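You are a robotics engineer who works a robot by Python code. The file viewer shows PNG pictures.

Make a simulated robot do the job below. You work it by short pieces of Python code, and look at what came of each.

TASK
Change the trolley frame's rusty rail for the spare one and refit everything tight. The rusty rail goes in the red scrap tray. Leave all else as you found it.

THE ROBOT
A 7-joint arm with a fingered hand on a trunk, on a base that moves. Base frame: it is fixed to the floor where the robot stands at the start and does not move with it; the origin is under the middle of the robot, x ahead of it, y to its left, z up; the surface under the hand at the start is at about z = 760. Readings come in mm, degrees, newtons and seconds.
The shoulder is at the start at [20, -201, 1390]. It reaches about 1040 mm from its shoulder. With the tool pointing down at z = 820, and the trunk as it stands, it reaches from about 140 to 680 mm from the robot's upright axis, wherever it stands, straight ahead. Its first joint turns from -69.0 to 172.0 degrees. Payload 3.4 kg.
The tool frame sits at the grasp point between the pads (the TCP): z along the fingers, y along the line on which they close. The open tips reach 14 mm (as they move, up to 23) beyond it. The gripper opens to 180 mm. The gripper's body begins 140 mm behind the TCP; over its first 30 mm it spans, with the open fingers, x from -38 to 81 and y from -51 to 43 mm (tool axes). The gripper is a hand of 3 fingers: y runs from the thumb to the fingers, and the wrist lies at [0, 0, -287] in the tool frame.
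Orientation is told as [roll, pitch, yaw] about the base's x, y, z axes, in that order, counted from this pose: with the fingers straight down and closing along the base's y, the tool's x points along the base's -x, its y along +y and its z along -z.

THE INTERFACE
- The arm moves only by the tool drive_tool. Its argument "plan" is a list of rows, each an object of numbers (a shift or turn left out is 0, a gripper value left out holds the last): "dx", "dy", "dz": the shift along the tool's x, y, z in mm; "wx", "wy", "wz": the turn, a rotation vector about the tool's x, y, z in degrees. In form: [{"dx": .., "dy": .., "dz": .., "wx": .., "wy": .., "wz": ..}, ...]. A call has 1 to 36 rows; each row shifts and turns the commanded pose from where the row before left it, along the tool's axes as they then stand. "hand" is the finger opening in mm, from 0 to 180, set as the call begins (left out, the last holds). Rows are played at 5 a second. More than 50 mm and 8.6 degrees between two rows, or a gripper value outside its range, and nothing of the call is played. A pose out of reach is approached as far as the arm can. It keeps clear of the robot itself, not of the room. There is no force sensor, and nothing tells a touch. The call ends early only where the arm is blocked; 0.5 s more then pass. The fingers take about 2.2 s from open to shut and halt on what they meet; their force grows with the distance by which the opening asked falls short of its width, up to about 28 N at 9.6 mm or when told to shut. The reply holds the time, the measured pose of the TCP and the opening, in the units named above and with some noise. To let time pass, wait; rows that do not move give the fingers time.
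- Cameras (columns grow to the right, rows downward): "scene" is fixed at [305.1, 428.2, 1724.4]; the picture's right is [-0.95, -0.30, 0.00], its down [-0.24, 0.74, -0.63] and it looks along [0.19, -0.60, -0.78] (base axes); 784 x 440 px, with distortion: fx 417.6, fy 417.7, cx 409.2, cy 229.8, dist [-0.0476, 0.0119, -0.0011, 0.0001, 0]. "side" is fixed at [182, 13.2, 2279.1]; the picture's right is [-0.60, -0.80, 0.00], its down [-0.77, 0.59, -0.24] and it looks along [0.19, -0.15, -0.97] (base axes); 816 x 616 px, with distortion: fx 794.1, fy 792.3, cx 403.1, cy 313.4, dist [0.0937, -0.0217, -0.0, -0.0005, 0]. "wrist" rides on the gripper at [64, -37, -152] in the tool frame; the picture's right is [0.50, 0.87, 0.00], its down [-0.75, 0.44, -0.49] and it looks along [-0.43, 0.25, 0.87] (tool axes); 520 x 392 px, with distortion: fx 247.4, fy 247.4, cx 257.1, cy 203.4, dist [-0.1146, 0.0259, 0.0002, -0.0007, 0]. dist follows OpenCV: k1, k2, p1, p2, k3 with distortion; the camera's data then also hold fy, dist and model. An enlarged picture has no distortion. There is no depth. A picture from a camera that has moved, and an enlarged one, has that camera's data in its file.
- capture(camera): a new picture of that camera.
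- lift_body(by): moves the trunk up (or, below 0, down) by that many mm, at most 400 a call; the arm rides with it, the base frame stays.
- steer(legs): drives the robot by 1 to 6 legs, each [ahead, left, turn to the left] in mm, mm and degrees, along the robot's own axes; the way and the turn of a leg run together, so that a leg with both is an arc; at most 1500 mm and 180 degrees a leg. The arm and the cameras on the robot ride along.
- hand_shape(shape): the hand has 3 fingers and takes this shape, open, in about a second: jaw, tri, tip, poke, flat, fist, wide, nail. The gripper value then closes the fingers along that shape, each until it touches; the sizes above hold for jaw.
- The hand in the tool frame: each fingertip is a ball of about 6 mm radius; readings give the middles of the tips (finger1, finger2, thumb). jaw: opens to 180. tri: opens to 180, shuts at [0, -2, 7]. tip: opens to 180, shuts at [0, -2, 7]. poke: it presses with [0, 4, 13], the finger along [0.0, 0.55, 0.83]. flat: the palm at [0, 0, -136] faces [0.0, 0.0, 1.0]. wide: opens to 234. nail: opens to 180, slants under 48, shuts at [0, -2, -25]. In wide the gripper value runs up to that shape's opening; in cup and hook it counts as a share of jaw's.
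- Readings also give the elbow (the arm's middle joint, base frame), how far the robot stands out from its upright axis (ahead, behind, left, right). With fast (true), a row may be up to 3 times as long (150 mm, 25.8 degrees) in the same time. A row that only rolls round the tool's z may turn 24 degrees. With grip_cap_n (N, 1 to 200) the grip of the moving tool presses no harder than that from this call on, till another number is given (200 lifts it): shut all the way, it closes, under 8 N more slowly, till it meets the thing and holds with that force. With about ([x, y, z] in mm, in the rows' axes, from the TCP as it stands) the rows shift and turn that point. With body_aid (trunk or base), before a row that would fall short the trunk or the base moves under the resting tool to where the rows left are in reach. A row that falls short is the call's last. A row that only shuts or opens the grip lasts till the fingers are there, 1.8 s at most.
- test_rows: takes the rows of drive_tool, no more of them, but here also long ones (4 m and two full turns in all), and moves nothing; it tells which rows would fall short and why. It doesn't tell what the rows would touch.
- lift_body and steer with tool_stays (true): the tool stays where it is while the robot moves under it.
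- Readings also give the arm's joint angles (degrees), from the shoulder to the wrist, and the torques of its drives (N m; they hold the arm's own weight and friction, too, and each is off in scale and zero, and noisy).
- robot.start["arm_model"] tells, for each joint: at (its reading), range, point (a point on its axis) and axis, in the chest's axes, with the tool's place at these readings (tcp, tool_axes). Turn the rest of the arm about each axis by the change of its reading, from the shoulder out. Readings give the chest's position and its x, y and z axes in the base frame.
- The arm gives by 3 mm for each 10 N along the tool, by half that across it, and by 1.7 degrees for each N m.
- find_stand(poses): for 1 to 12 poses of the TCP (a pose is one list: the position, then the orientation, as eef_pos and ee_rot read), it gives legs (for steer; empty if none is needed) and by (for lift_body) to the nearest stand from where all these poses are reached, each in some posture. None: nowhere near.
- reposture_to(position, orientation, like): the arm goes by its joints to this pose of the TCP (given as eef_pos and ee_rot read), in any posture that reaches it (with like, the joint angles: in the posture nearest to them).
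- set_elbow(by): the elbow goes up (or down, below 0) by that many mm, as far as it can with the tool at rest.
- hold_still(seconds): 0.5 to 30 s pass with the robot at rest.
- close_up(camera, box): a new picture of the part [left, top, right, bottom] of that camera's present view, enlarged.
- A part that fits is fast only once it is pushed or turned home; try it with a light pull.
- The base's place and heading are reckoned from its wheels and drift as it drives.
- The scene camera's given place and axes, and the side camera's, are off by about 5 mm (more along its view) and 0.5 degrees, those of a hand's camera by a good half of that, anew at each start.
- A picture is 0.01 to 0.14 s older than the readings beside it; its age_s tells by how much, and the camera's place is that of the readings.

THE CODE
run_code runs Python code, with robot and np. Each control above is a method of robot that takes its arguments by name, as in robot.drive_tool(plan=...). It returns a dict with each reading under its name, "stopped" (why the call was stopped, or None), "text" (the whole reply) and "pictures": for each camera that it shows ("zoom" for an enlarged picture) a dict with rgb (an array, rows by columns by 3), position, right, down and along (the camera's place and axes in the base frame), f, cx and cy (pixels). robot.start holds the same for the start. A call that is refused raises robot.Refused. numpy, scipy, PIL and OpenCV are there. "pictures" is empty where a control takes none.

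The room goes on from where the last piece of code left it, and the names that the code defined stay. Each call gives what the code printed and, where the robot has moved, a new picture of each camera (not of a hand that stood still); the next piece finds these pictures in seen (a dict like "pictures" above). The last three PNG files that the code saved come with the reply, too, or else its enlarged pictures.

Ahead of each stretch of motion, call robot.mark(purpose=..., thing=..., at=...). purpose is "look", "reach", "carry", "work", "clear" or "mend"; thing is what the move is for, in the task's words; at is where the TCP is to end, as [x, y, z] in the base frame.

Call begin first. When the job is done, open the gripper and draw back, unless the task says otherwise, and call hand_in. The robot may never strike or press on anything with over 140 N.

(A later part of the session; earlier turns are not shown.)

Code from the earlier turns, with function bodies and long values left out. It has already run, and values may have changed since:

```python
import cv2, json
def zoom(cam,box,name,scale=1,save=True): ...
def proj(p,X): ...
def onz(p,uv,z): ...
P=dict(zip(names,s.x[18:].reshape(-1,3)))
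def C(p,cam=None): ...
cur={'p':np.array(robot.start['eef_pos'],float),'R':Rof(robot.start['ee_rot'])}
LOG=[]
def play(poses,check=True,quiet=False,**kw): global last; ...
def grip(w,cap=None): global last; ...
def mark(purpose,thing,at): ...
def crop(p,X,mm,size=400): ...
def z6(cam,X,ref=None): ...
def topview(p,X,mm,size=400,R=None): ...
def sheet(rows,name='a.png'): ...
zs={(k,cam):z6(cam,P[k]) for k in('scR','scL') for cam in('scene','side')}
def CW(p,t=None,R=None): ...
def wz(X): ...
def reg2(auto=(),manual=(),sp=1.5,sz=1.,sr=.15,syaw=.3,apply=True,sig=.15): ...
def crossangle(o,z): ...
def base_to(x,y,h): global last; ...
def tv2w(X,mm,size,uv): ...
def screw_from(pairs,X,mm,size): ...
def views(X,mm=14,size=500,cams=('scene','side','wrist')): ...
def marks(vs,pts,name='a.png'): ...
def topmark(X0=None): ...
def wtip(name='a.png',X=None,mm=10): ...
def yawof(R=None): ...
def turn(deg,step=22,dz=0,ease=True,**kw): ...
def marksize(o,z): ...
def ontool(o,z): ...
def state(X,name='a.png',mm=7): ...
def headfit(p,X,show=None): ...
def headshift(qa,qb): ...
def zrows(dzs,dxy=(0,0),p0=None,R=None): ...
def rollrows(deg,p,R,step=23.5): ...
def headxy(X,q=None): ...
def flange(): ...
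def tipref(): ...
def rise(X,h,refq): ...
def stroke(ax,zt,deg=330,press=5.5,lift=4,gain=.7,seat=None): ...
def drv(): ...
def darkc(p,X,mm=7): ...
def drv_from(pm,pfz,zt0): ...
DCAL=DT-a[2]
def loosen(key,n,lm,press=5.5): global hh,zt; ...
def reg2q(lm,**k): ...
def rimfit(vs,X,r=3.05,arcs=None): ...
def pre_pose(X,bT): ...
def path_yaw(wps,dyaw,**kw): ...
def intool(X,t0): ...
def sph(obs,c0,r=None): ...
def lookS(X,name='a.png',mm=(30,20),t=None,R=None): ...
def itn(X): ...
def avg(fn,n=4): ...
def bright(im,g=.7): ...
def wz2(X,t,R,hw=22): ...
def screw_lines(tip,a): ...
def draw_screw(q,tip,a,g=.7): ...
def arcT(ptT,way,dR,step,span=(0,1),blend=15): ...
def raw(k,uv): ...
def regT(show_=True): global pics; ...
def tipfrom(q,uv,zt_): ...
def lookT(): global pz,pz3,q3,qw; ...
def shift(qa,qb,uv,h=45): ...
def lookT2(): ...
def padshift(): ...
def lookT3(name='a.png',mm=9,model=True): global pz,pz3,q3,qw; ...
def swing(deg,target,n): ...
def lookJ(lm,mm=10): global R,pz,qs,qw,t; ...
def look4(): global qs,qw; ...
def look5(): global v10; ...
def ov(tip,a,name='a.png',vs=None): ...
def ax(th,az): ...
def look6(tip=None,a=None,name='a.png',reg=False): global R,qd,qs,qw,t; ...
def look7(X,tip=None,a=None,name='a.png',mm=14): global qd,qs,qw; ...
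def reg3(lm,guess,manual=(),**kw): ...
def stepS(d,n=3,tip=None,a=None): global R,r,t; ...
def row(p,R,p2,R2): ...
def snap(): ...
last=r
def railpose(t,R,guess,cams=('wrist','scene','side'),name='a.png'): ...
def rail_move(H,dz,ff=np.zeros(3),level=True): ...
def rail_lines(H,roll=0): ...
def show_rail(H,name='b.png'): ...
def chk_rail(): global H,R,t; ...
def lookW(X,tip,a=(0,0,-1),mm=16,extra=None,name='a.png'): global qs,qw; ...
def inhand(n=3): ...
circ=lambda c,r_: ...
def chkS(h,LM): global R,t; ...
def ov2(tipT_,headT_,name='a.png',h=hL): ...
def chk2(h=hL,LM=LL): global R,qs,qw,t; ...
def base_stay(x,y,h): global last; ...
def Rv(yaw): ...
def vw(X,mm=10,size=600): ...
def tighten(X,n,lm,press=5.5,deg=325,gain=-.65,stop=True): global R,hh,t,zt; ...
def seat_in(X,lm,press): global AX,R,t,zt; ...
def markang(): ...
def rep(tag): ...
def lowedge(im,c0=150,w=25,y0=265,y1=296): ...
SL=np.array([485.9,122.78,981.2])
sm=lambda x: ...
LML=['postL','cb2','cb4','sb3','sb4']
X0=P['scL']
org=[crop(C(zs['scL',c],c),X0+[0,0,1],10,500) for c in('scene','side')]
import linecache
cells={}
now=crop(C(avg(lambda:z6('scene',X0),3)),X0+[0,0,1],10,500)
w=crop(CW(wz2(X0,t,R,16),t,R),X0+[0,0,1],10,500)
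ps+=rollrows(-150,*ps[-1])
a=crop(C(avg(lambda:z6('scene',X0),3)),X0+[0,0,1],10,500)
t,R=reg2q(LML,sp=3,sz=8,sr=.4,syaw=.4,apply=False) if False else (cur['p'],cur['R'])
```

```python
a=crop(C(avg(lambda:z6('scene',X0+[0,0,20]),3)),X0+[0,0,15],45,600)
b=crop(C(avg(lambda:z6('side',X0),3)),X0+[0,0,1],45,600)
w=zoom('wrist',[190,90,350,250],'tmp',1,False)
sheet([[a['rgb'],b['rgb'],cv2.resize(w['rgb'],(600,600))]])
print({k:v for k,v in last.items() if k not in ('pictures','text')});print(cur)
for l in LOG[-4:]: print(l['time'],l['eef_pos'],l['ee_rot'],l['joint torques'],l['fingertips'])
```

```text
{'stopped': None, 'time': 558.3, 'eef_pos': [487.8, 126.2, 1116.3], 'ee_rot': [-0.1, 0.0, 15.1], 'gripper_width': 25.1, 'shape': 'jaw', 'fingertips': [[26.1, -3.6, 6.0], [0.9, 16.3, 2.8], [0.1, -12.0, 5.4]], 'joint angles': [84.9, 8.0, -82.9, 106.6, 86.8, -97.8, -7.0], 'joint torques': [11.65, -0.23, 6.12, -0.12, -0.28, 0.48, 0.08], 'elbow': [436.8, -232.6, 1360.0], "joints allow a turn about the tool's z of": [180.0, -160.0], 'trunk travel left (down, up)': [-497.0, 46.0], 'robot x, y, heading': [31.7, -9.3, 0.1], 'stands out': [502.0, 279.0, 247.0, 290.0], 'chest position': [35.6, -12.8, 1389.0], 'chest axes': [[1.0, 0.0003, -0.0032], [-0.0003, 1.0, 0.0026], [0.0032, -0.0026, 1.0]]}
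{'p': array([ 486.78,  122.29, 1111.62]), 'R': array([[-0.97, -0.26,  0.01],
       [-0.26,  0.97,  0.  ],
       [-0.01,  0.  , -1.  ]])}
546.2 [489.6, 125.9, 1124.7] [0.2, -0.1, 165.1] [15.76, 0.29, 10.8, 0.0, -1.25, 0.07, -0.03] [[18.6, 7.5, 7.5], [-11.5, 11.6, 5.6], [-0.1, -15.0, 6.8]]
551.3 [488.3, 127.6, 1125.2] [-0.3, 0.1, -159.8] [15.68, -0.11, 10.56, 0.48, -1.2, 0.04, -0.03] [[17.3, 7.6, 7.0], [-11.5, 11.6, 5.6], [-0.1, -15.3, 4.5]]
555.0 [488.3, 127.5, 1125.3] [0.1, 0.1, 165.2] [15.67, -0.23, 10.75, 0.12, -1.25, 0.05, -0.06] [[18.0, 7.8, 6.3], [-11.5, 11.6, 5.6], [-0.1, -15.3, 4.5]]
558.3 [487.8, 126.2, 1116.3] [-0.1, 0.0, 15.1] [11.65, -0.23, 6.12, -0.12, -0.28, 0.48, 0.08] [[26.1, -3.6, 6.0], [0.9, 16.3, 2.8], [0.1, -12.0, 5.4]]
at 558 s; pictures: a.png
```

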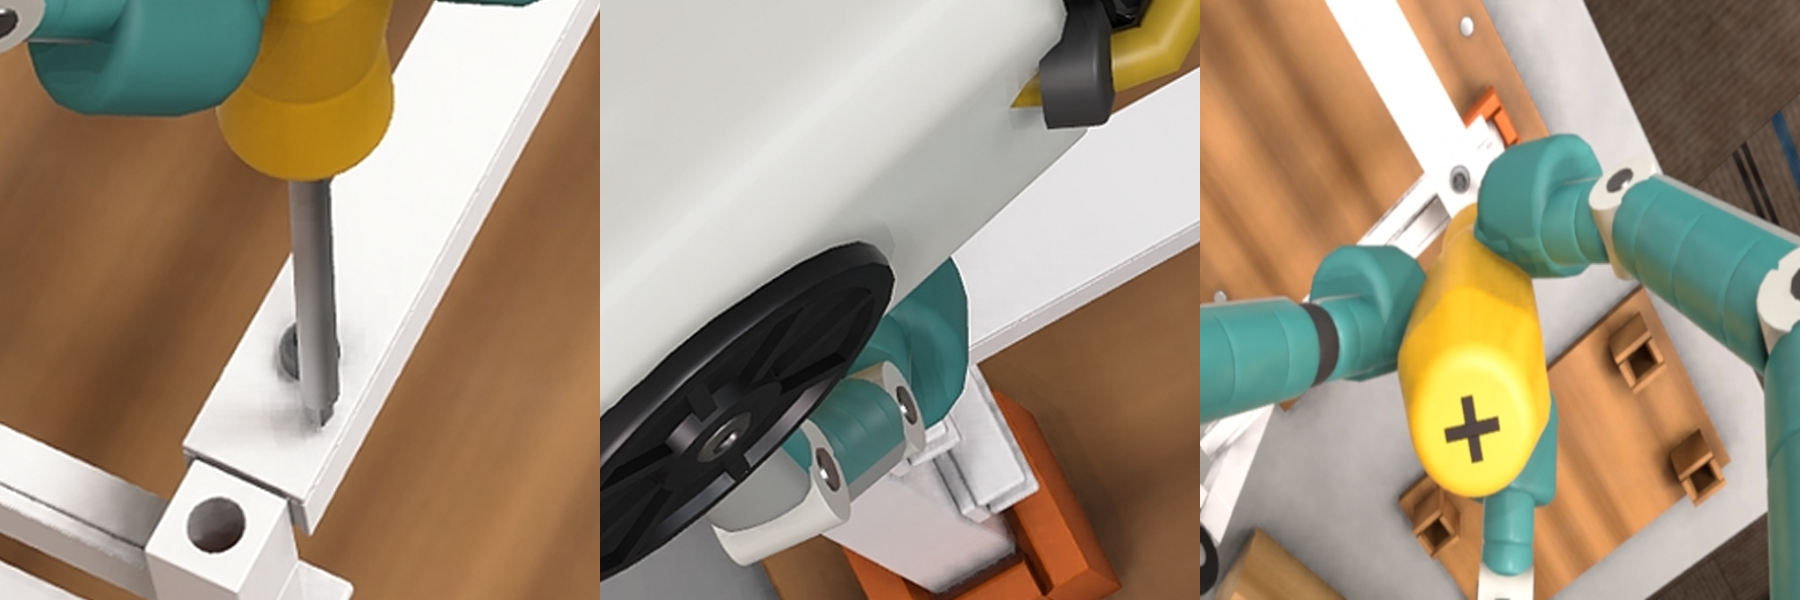

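```python
sv=dict(cur)
t,R=reg2(['postR','cb2','cb4','bolt1','bolt2'],sp=3,sz=6,sr=.4,syaw=.4,apply=False)
w2=crop(CW(wz2(X0,t,R,16),t,R),X0+[0,0,1],10,500)
tv=lambda q,z:topview(q,np.r_[X0[:2],z],7,400) 
try:
    ims=[tv(w2,977.1),tv(w,977.3) if 'f' in w and False else tv(now,977.3),tv(org[0],977.1),tv(org[1],977.1)]
    sheet([[i if isinstance(i,np.ndarray) else i['rgb'] for i in ims]])
except Exception as e: print(e); sheet([[w2['rgb']]])
```

```text
skip postR
skip cb2
skip cb4
reg [-1.36 -0.84  3.76 -0.13  0.11  0.11] res [ 0.   -0.01 -0.    0.01] -> [ 485.42  121.45 1115.38] [ 0.01 -0.23 15.11]
at 558 s; pictures: a.png
```

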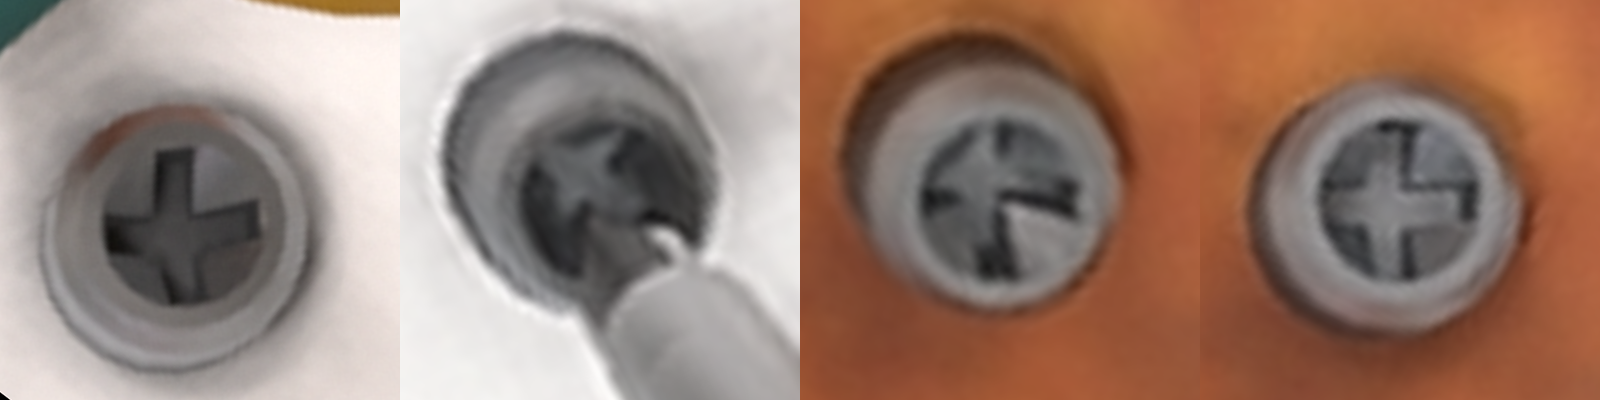

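```python
cur.update(sv)
mark('mend','screwdriver',cur['p']+[0,0,19])
p0=cur['p'].copy();R_=cur['R']
play([(p0+[0,0,4],R_),(p0+[0,0,10],R_),(p0+[0,0,16],R_),(p0+[0,0,19],R_)],quiet=True)
print(last['fingertips'],last['gripper_width'],last['eef_pos'])
a=crop(C(avg(lambda:z6('scene',X0),4)),X0+[0,0,1],10,500)
w=zoom('wrist',[190,90,350,250],'tmp',1,False)
sheet([[a['rgb'],org[0]['rgb'],cv2.resize(w['rgb'],(500,500))]])
try: print(drv(),markang())
except Exception as e: print(e)
```

```text
[[24.4, -1.2, 6.8], [-0.1, 15.9, 2.8], [0.1, -12.0, 5.4]] 23.8 [487.4, 124.7, 1129.8]
(array([  4.97,  -5.41, 141.  ]), array([ 13.68,  -3.05, -49.27]), 0.35317683071086314) (np.float64(-36.2), array([ 13.6,  -3. , -49.1]))
at 560 s; pictures: scene, wrist, side, a.png
```

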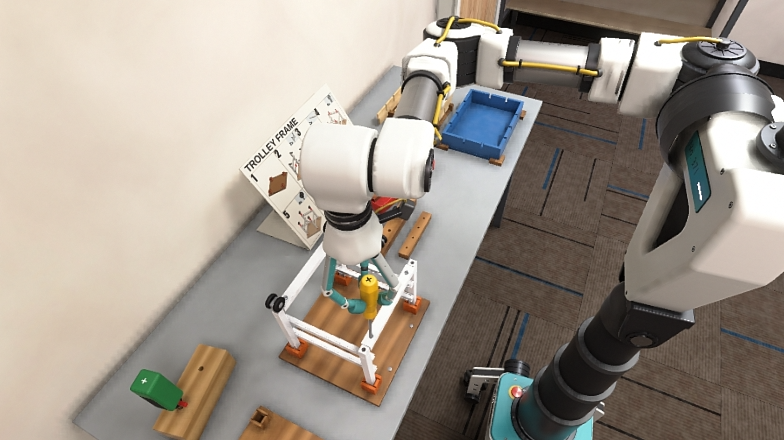

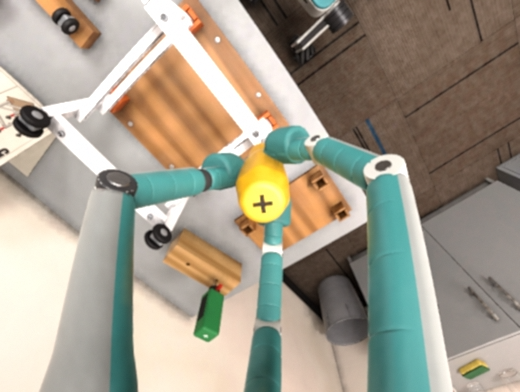

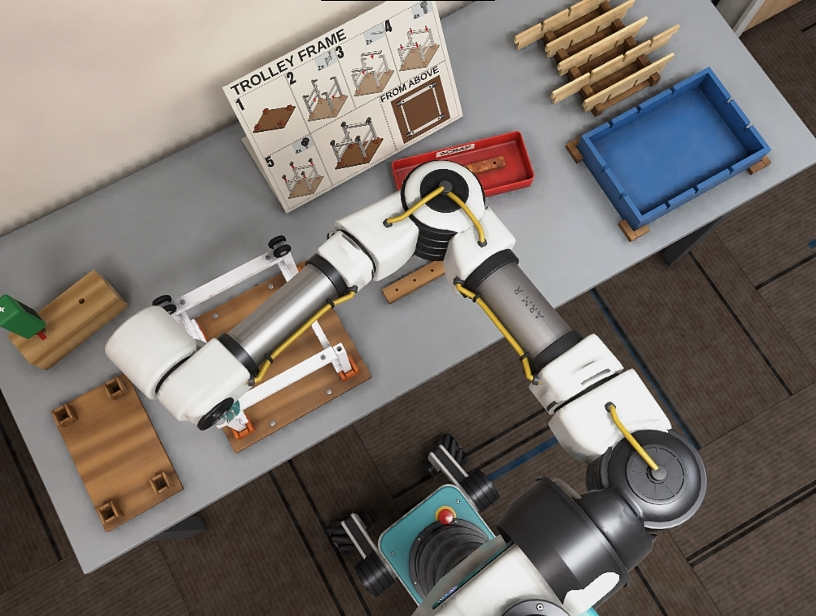

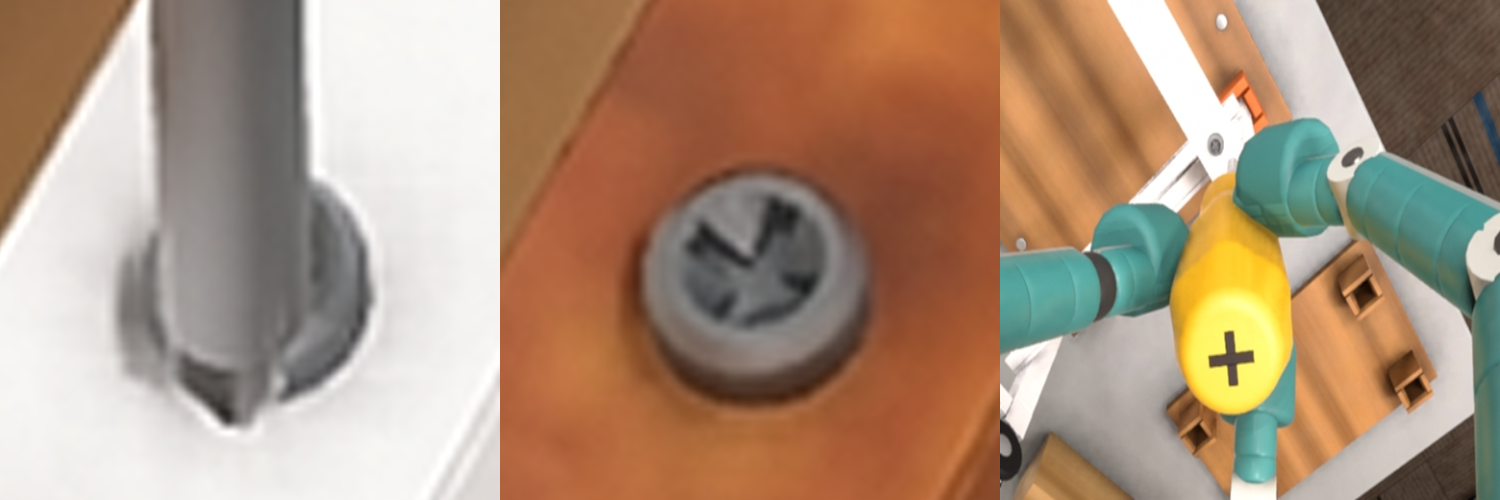

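```python
print(DCAL)
t,R=reg2(['bolt1','bolt2','bolt3'],sp=3,sz=3,sr=.4,syaw=.4,apply=False)
ws=crop(CW(wz2(X0,t,R,25),t,R),X0+[0,0,1],22,600)
a=crop(C(avg(lambda:z6('scene',X0),4)),X0+[0,0,1],22,600)
sheet([[ws['rgb'],a['rgb']]],'a.png')
XR=P['scR']
nr=[C(avg(lambda:z6(c,XR),5)) for c in('scene','side')];orr=[C(zs['scR',c],c) for c in('scene','side')]
sheet([[topview(q,XR,6,400) for q in(nr[0],orr[0],nr[1],orr[1])]],'b.png')
```

```text
[-0.24 -0.18  0.  ]
reg [-1.43 -1.72 -1.25 -0.06  0.28 -0.02] res [ 0.09 -0.1   0.03  0.05 -0.15  0.05] -> [ 485.34  120.56 1129.37] [ 0.12 -0.09 14.98]
at 560 s; pictures: a.png, b.png
```

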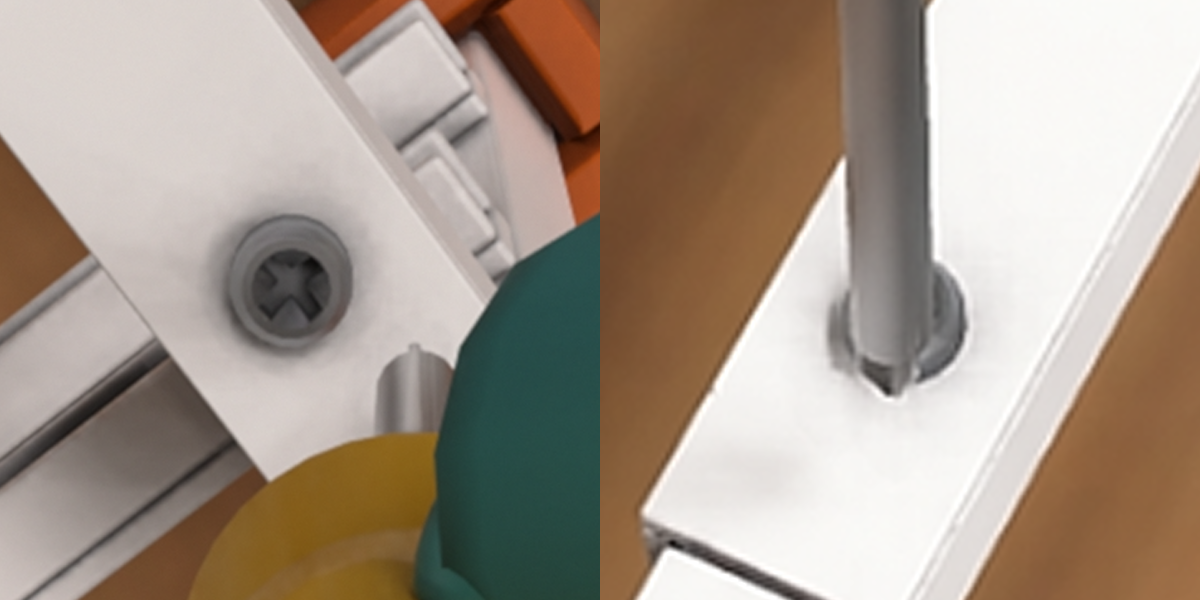

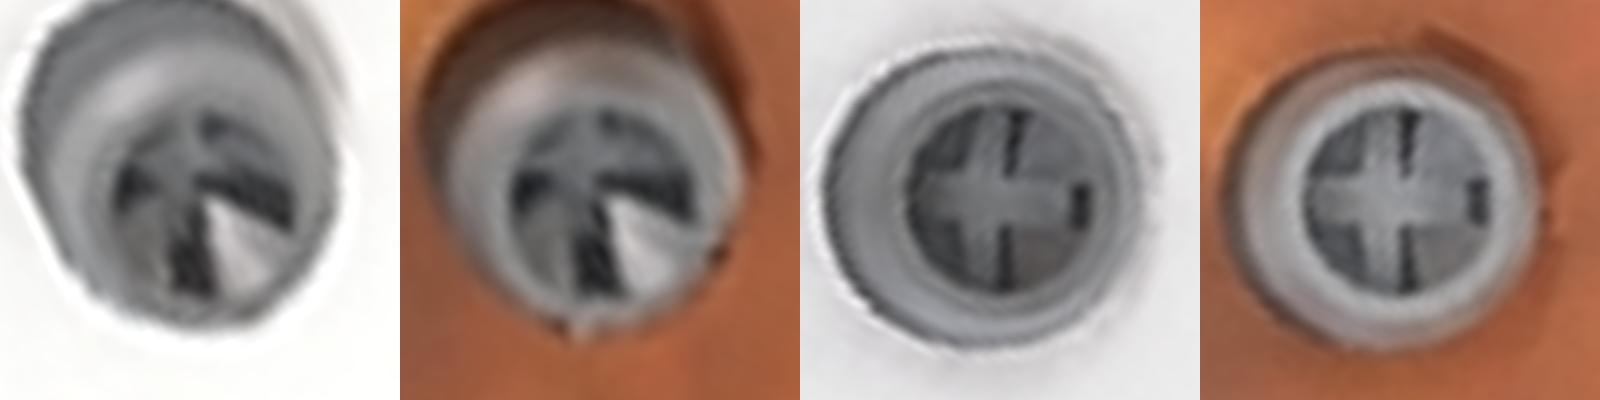

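```python
for z in (982,984,985,986,987,988):
    X=onz(a,[290,398],z);tt=R.T@(X-t);print(z,X,tt,proj(ws,X),proj(ws,X+[0,0,4]),np.linalg.norm(tt-[13.6,-3,-49.1]))
for i in cells:
    if 'hand=20.5' in cells[i] or 'grip(20.5' in cells[i]: print('#####',i);print(cells[i])
```

```text
982 [482.94 131.81 982.  ] [ -0.36  11.17 147.4 ] [415.75 372.41] [417.15 386.9 ] 197.50002121570498
984 [482.46 132.62 984.  ] [ -0.11  12.08 145.4 ] [428.88 382.81] [430.44 397.5 ] 195.56198592061918
985 [482.22 133.02 985.  ] [  0.01  12.53 144.4 ] [435.5  388.05] [437.14 402.85] 194.59512552108075
986 [481.99 133.42 986.  ] [  0.14  12.99 143.4 ] [442.15 393.32] [443.87 408.22] 193.62973202259562
987 [481.75 133.83 987.  ] [  0.26  13.44 142.4 ] [448.84 398.62] [450.65 413.62] 192.66582747583328
988 [481.51 134.23 988.  ] [  0.39  13.89 141.4 ] [455.57 403.95] [457.46 419.06] 191.70343434060098
##### 250
r=grip(20.5)
yawA=166.;p0=cur['p'].copy();R0D=cur['R'].copy();hovL=np.r_[P['scL'][:2],981.2+151+14]
mark('carry','the yellow screwdriver to the left screw',hovL)
mid=np.array([600,185,1180.])
ps=path([p0+axD*100,p0+axD*100+[0,0,125],[735,240,1180],mid],Rof([-.2,-.35,yawA]),blend=[20,60,70],step=42,rotspan=(.2,1));print([p[0].round() for p in ps])
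r=play(ps);print(r['fingertips'])
tipT,top,e=drv();print(tipT,top,e)
at 560 s; pictures: none, as the robot has not moved
```

```python
tp=np.array([482.94,131.81,982.]);d=(X0-tp)*[1,1,0]
mark('mend','screwdriver',cur['p']+d+[0,0,-3])
p0=cur['p'].copy();R_=cur['R']
play([(p0+d*.5,R_),(p0+d+[0,0,-1.5],R_),(p0+d+[0,0,-3],R_)],quiet=True)
t,R=reg2(['bolt1','bolt2','bolt3'],sp=3,sz=3,sr=.4,syaw=.4,apply=False);tp=t+R@[-.36,11.17,147.4];print(tp,tp-X0,last['fingertips'])
ws=crop(CW(wz2(X0,t,R,25),t,R),X0+[0,0,1],12,600)
a=crop(C(avg(lambda:z6('scene',X0),4)),X0+[0,0,1],12,600)
print(proj(a,tp),proj(ws,tp),proj(ws,X0))
sheet([[ws['rgb'],a['rgb']]],'a.png')
```

```text
reg [-0.88 -1.54 -0.68 -0.02  0.41 -0.01] res [ 0.08 -0.13  0.04  0.05 -0.15  0.08] -> [ 488.83  111.74 1126.94] [ 0.2   0.03 14.99]
[486.09 123.09 979.58] [0.22 0.29 2.48] [[26.1, -3.1, 7.4], [1.7, 16.7, 3.2], [0.1, -12.0, 5.4]]
[289.34 288.9 ] [302.21 318.66] [299.33 293.56]
at 561 s; pictures: scene, wrist, side, a.png
```

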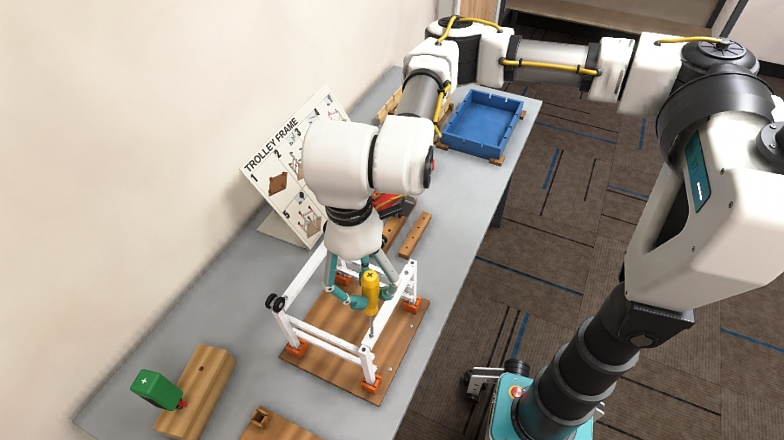

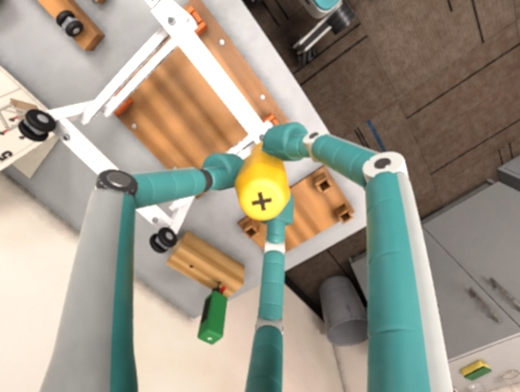

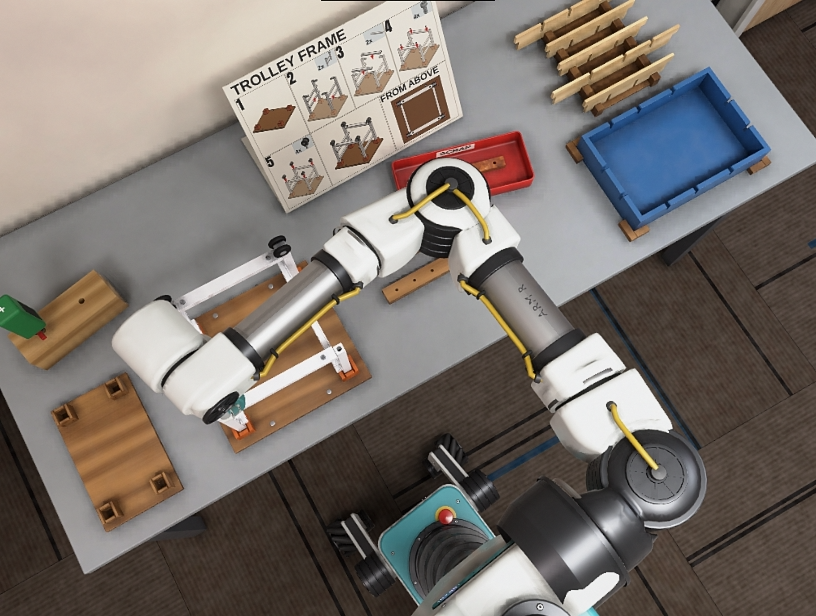

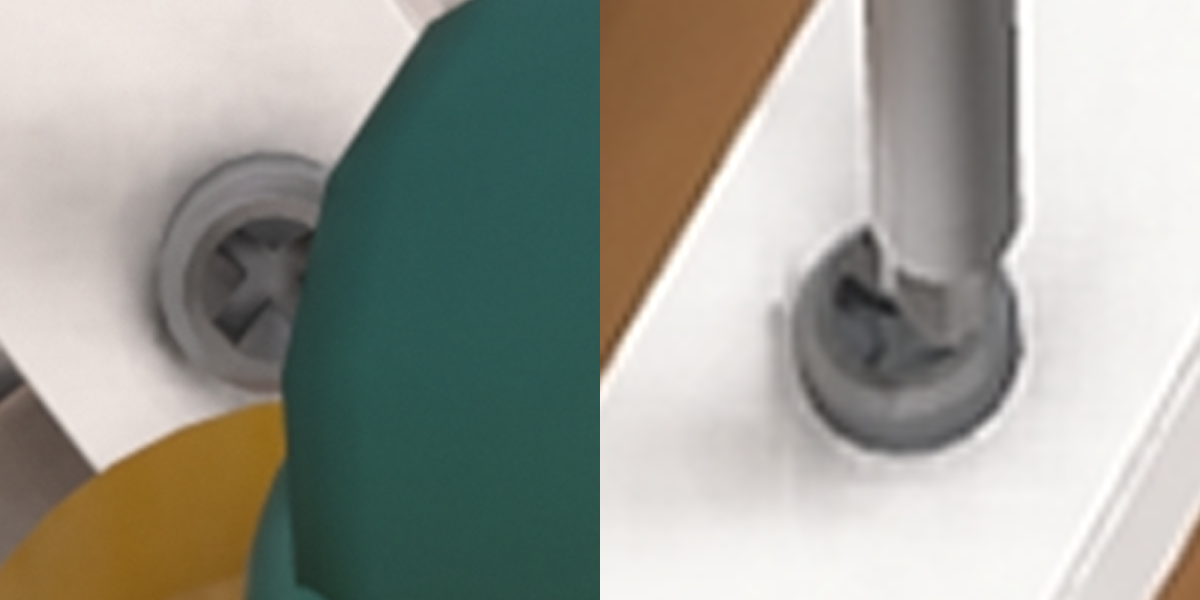

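```python
tp=onz(a,[351,340],979.6);d=(X0-tp)*[1,1,0];print(tp,d)
mark('mend','screwdriver',cur['p']+d+[0,0,-6])
p0=cur['p'].copy();R_=cur['R']
play([(p0+d,R_),(p0+d+[0,0,-1],R_),(p0+d+[0,0,-3.5],R_),(p0+d+[0,0,-6],R_)],quiet=True)
t,R=reg2(['bolt1','bolt2','bolt3'],sp=3,sz=3,sr=.4,syaw=.4,apply=False);print(last['fingertips'],last['eef_pos'],last['joint torques'])
ws=crop(CW(wz2(X0,t,R,25),t,R),X0+[0,0,1],12,600)
a=crop(C(avg(lambda:z6('scene',X0),4)),X0+[0,0,1],12,600)
print(proj(a,X0),proj(a,X0-[0,0,2.5]))
sheet([[ws['rgb'],a['rgb']]],'a.png')
```

```text
[482.95 124.49 979.6 ] [ 2.92 -1.69 -0.  ]
reg [-1.61 -1.08  0.21 -0.06  0.32  0.01] res [ 0.08 -0.11  0.03  0.05 -0.13  0.06] -> [ 491.02  110.52 1121.84] [ 0.14 -0.04 15.  ]
[[24.9, -0.8, 7.5], [-2.2, 16.9, 4.1], [-0.2, -13.8, 5.4]] [492.4, 116.0, 1122.1] [14.8, -1.18, 9.29, -0.46, -0.82, 0.1, -0.05]
[302.01 310.86] [307.01 337.93]
at 563 s; pictures: scene, wrist, side, a.png
```

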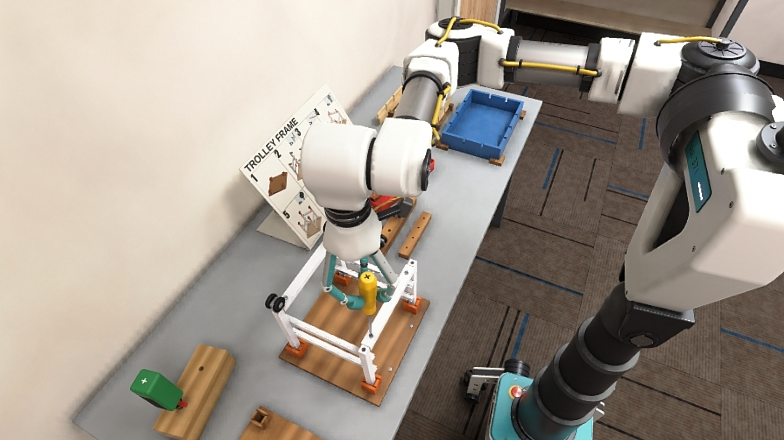

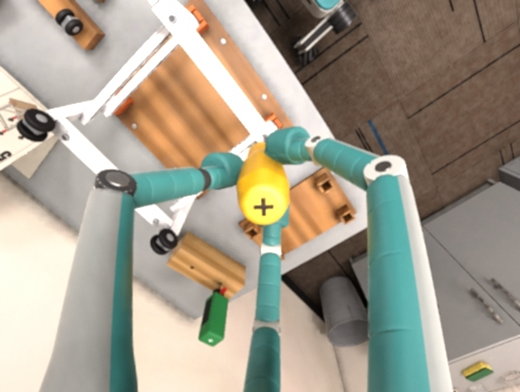

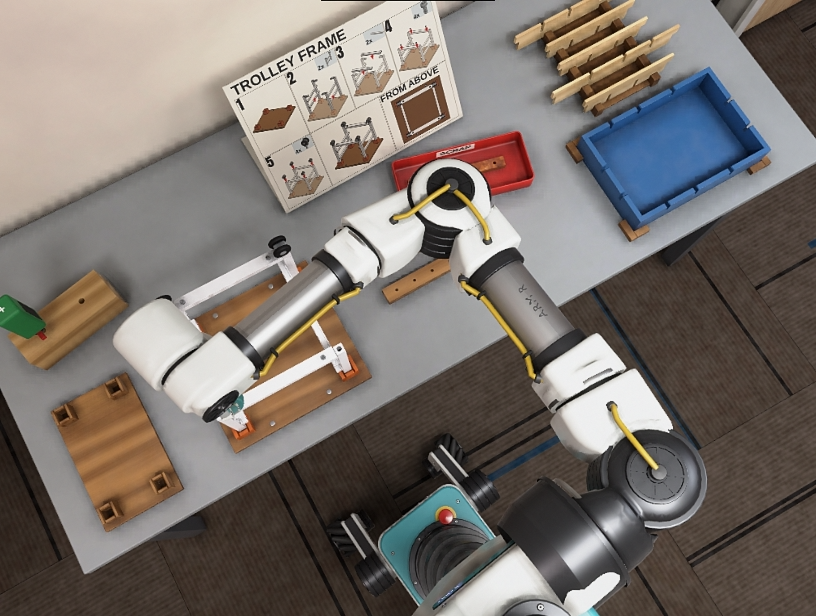

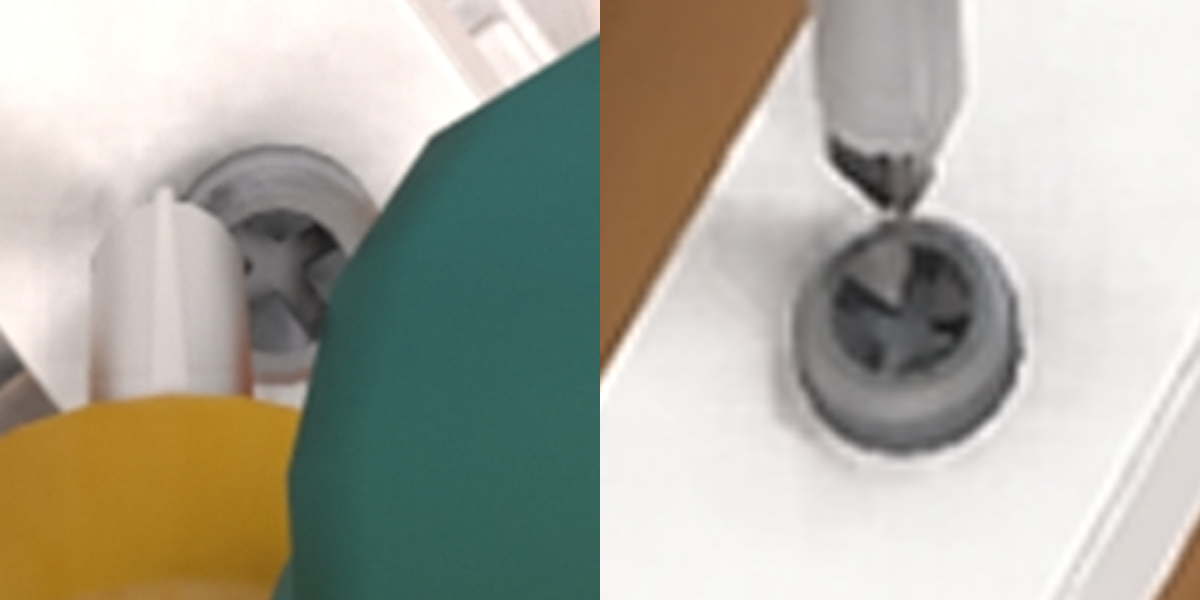

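```python
tp=onz(a,[300,215],976.5);print(tp,proj(ws,tp),proj(ws,onz(a,[300,215],974.4)))
d=(tp-t)*[1,1,0]
mark('mend','screwdriver',cur['p']+d+[0,0,-1])
p0=cur['p'].copy();R_=cur['R']
play([(p0+[0,0,-1],R_),(p0+d*.3+[0,0,-1],R_),(p0+d*.7+[0,0,-1],R_),(p0+d+[0,0,-1],R_)],quiet=True,hand=25.5)
t,R=reg2(['bolt1','bolt2','bolt3'],sp=3,sz=3,sr=.4,syaw=.4,apply=False);print(last['fingertips'],last['gripper_width'],last['eef_pos'],last['joint torques'])
ws=crop(CW(wz2(X0,t,R,25),t,R),X0+[0,0,1],12,600)
a=crop(C(avg(lambda:z6('scene',X0),4)),X0+[0,0,1],12,600)
sheet([[ws['rgb'],a['rgb']]],'a.png');print(drv(),markang())
```

```text
[487.53 118.78 976.5 ] [199.09 247.88] [173.72 228.18]
reg [-0.82 -1.4  -0.79 -0.01  0.34 -0.04] res [ 0.07 -0.09  0.03  0.04 -0.12  0.06] -> [ 488.31  118.46 1119.83] [ 0.18 -0.04 14.96]
[[26.9, 0.2, 6.3], [-3.5, 17.3, 4.7], [0.1, -14.5, 6.4]] 25.6 [489.5, 123.5, 1119.3] [15.8, -0.65, 10.29, 0.33, -0.97, -0.02, -0.01]
(array([-123.03,   72.66,  366.06]), array([-137.15,   79.33,  175.79]), 0.5445832433461746) (np.float64(-30.2), array([-135.9,   78.6,  173.7]))
at 564 s; pictures: scene, wrist, side, a.png
```

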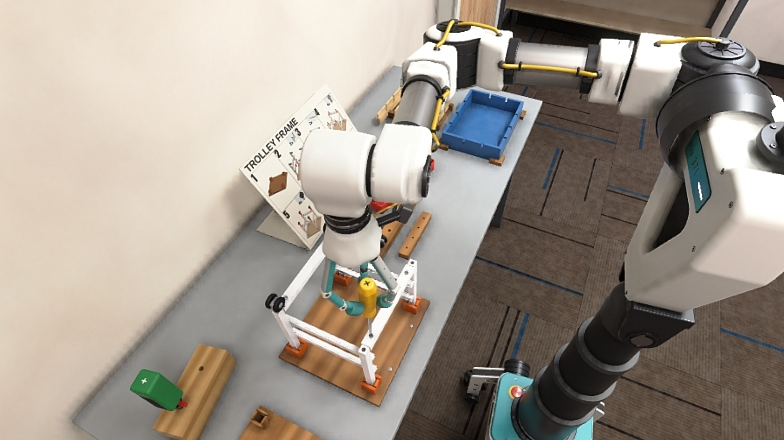

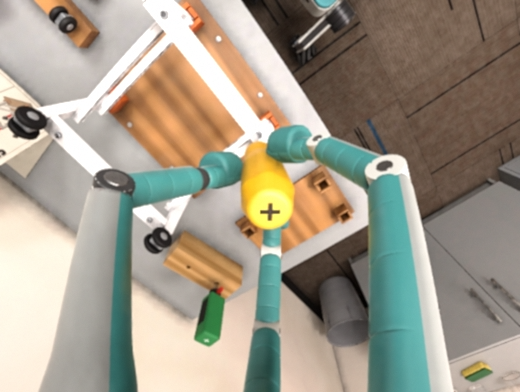

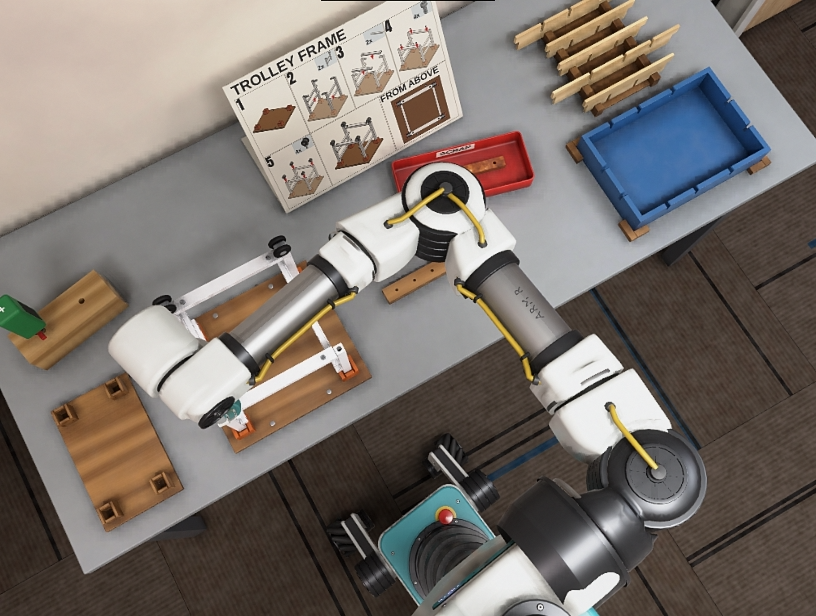

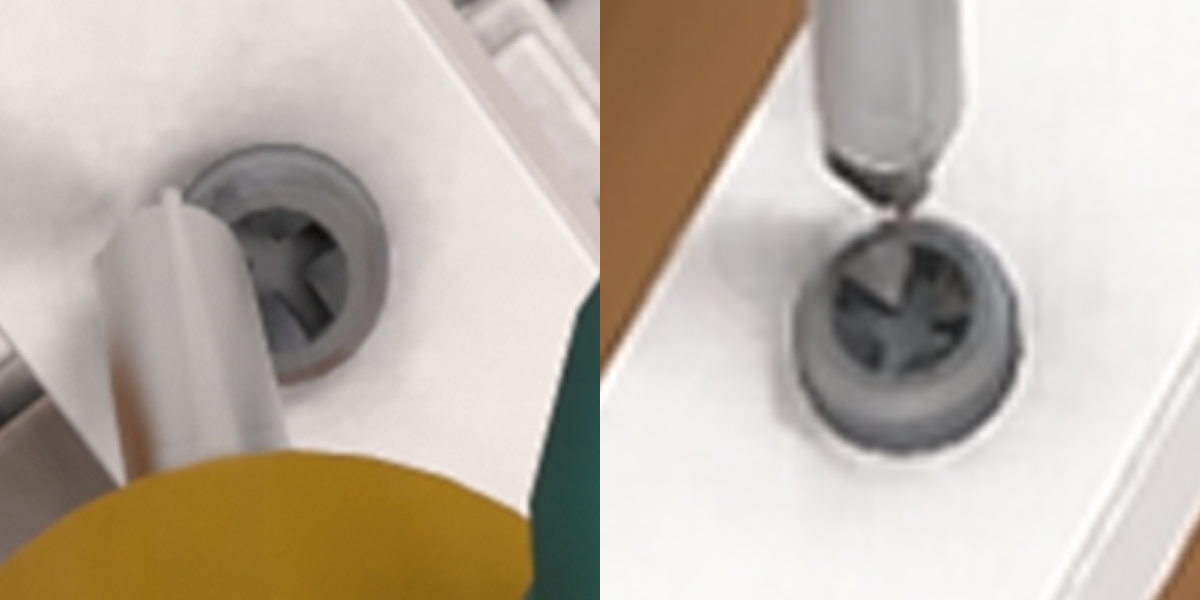

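```python
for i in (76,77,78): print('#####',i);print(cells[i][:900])
for l in LOG:
    f=np.array(l['fingertips'])
    if l['gripper_width']<40 and l['eef_pos'][2]>1100 and l['time']<260: print(l['time'],l['gripper_width'],f[:,:2].tolist())
am=robot.start['arm_model'];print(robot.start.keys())
```

```text
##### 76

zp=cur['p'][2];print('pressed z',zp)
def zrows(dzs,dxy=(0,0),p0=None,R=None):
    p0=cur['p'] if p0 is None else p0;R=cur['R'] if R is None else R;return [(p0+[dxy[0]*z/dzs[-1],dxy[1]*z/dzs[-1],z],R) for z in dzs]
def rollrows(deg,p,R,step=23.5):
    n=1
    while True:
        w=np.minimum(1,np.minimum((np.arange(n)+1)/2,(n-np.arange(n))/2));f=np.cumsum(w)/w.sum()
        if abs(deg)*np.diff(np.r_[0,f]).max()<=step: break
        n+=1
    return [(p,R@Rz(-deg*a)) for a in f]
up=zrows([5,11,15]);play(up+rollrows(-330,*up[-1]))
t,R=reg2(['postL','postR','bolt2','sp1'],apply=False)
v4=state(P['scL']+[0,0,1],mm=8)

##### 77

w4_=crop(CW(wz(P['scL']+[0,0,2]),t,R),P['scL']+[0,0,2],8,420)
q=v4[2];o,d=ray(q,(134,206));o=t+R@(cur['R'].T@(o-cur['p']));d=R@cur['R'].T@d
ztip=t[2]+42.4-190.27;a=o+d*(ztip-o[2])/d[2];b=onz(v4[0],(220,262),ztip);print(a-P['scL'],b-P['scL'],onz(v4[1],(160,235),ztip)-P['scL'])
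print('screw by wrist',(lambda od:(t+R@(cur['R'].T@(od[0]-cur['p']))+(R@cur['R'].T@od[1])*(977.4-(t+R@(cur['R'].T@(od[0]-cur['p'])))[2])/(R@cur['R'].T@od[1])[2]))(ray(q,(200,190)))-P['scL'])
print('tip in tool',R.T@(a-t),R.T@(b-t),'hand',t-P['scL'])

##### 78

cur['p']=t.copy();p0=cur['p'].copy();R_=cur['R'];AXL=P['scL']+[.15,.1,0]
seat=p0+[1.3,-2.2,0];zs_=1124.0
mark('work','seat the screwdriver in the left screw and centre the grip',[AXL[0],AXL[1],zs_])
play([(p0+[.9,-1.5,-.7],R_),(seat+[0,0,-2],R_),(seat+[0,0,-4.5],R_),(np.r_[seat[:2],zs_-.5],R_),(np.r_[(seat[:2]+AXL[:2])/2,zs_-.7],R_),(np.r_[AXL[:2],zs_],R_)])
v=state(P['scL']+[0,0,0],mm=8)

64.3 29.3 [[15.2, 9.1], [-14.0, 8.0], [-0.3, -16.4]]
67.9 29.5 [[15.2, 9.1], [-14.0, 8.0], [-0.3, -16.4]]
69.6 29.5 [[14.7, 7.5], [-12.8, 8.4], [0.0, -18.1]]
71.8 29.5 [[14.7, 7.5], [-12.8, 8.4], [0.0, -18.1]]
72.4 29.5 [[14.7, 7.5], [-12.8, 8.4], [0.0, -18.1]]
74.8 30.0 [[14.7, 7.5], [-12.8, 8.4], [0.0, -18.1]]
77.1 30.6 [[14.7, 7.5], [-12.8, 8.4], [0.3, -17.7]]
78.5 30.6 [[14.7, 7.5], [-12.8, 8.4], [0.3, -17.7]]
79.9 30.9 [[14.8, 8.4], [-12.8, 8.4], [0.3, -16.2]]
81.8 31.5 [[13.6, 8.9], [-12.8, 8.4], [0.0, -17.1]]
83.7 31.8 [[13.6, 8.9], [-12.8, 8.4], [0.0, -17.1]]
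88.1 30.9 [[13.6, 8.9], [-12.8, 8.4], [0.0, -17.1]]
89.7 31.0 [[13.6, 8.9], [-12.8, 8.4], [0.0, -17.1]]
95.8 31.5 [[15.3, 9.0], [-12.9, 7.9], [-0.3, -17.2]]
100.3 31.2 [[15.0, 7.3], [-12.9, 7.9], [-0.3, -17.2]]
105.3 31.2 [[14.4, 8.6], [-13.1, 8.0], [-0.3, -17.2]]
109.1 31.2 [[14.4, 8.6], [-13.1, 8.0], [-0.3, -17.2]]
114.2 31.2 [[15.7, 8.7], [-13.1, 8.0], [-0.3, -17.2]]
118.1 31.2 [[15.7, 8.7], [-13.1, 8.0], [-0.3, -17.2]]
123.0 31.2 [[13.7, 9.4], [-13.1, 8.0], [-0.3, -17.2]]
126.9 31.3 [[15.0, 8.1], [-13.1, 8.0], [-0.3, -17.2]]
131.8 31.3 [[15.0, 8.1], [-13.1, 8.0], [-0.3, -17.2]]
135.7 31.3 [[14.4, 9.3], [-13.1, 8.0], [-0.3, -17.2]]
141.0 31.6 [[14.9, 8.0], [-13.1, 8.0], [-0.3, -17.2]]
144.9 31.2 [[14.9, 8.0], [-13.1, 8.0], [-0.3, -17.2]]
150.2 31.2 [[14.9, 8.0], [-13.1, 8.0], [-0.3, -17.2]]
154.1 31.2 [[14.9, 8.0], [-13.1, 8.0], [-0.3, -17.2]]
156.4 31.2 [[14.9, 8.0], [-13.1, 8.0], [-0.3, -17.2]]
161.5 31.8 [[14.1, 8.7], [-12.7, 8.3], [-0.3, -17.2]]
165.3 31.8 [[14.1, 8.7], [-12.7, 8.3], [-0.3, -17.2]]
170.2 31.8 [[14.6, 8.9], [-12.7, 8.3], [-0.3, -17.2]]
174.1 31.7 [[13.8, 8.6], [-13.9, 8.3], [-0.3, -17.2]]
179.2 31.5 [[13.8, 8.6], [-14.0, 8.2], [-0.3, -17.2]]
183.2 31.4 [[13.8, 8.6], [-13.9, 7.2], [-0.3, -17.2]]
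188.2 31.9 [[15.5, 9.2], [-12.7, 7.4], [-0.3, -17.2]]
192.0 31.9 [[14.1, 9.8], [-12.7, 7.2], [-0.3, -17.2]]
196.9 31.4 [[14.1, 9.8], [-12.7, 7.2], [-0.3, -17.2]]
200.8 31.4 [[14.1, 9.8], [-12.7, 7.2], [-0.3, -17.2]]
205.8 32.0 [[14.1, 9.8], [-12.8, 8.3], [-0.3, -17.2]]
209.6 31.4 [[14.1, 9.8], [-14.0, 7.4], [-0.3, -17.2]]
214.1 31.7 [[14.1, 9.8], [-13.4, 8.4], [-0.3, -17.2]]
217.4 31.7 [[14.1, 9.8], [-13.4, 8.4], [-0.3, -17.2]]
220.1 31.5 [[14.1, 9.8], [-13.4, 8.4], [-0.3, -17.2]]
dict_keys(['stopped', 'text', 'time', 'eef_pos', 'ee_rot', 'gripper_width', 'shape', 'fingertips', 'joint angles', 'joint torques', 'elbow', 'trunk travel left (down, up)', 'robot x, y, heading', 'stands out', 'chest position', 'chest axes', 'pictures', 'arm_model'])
at 564 s; pictures: none, as the robot has not moved
```

```python
last=r=robot.hold_still(seconds=1.5);print(r['fingertips'],r['gripper_width']);print(r['text'])
a=crop(C(avg(lambda:z6('scene',cur['p']),2)),cur['p'],60,700)
w=zoom('wrist',[190,100,350,260],'tmp',1,False)
sheet([[a['rgb'],cv2.resize(w['rgb'],(700,700))]])
```

```text
[[25.7, -0.2, 7.5], [-3.3, 17.0, 4.1], [-0.1, -14.6, 5.0]] 25.8
time: 565.6
eef_pos: [489.6, 123.4, 1119.2]
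ee_rot: [-0.1, 0.0, 15.0]
gripper_width: 25.8
shape: jaw
fingertips: [[25.7, -0.2, 7.5], [-3.3, 17.0, 4.1], [-0.1, -14.6, 5.0]]
joint angles: [85.0, 8.4, -82.4, 106.9, 87.0, -98.3, -7.1]
joint torques: [15.79, -0.46, 10.34, -0.02, -1.02, -0.04, -0.03]
elbow: [436.4, -238.0, 1359.9]
trunk travel left (down, up): [-497.0, 46.0]
robot x, y, heading: [31.7, -9.3, 0.1]
stands out: [505.0, 279.0, 247.0, 293.0]
chest position: [37.6, -11.9, 1388.9]
chest axes: [[1.0, 0.0003, -0.0044], [-0.0003, 1.0, 0.0018], [0.0044, -0.0018, 1.0]]
at 566 s; pictures: scene, wrist, side, a.png
```

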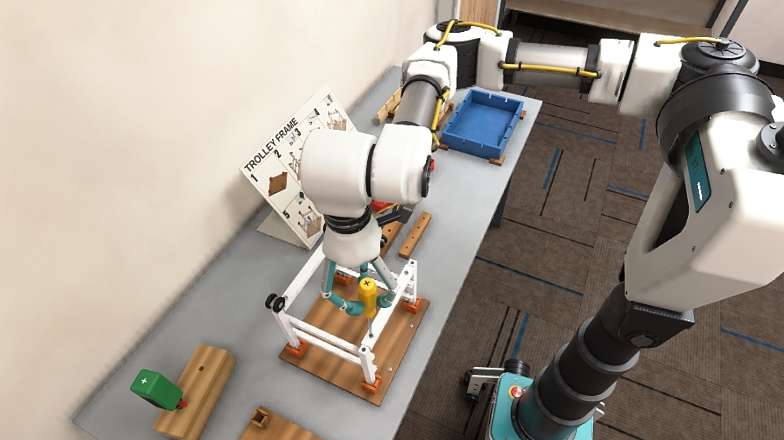

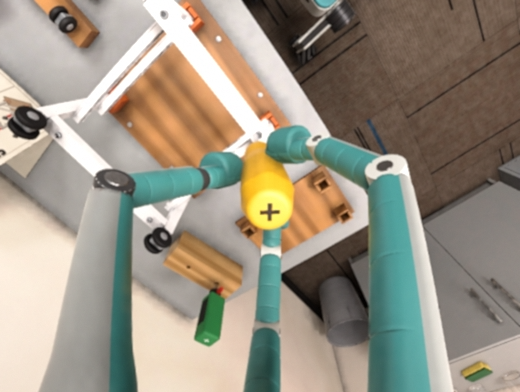

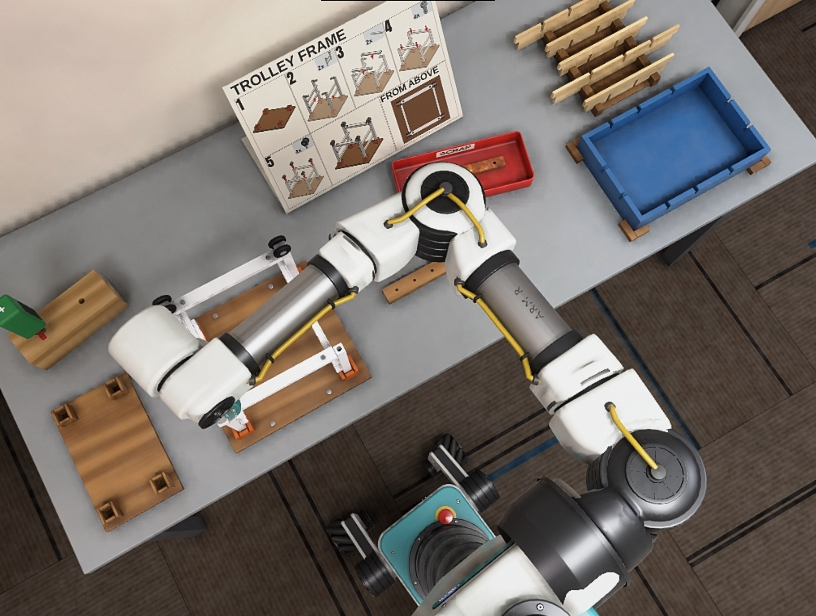

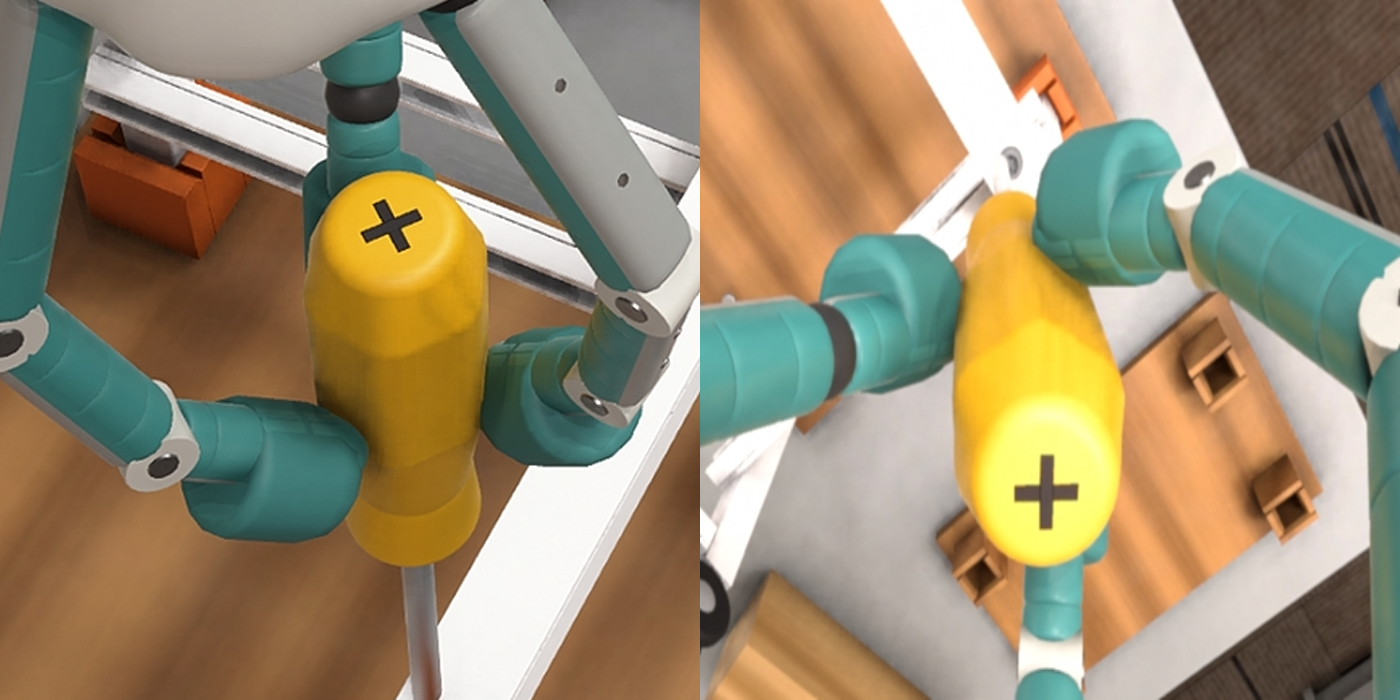

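```python
mark('mend','screwdriver',cur['p'])
r=grip(31)
a=crop(C(avg(lambda:z6('scene',X0),3)),X0+[0,0,1],12,600)
b=crop(C(avg(lambda:z6('scene',cur['p']),2)),cur['p'],60,600)
w=zoom('wrist',[190,100,350,260],'tmp',1,False)
sheet([[a['rgb'],b['rgb'],cv2.resize(w['rgb'],(600,600))]])
```

```text
t 566.7 pos [ 489.5  123.4 1119.1] d [ 0.37  3.55 -1.52] rot [-0.1, 0.0, 15.0] w 30.9 stop None
   q [85.0, 8.4, -82.4, 107.0, 87.0, -98.2, -7.0] tq [16.29, -0.41, 10.63, -0.14, -0.92, -0.14, -0.04] chest [37.6, -11.8, 1388.9]
   tips [[27.8, 2.2, 7.3], [-4.2, 16.9, 3.1], [-0.5, -17.1, 5.6]]
at 567 s; pictures: scene, wrist, side, a.png
```

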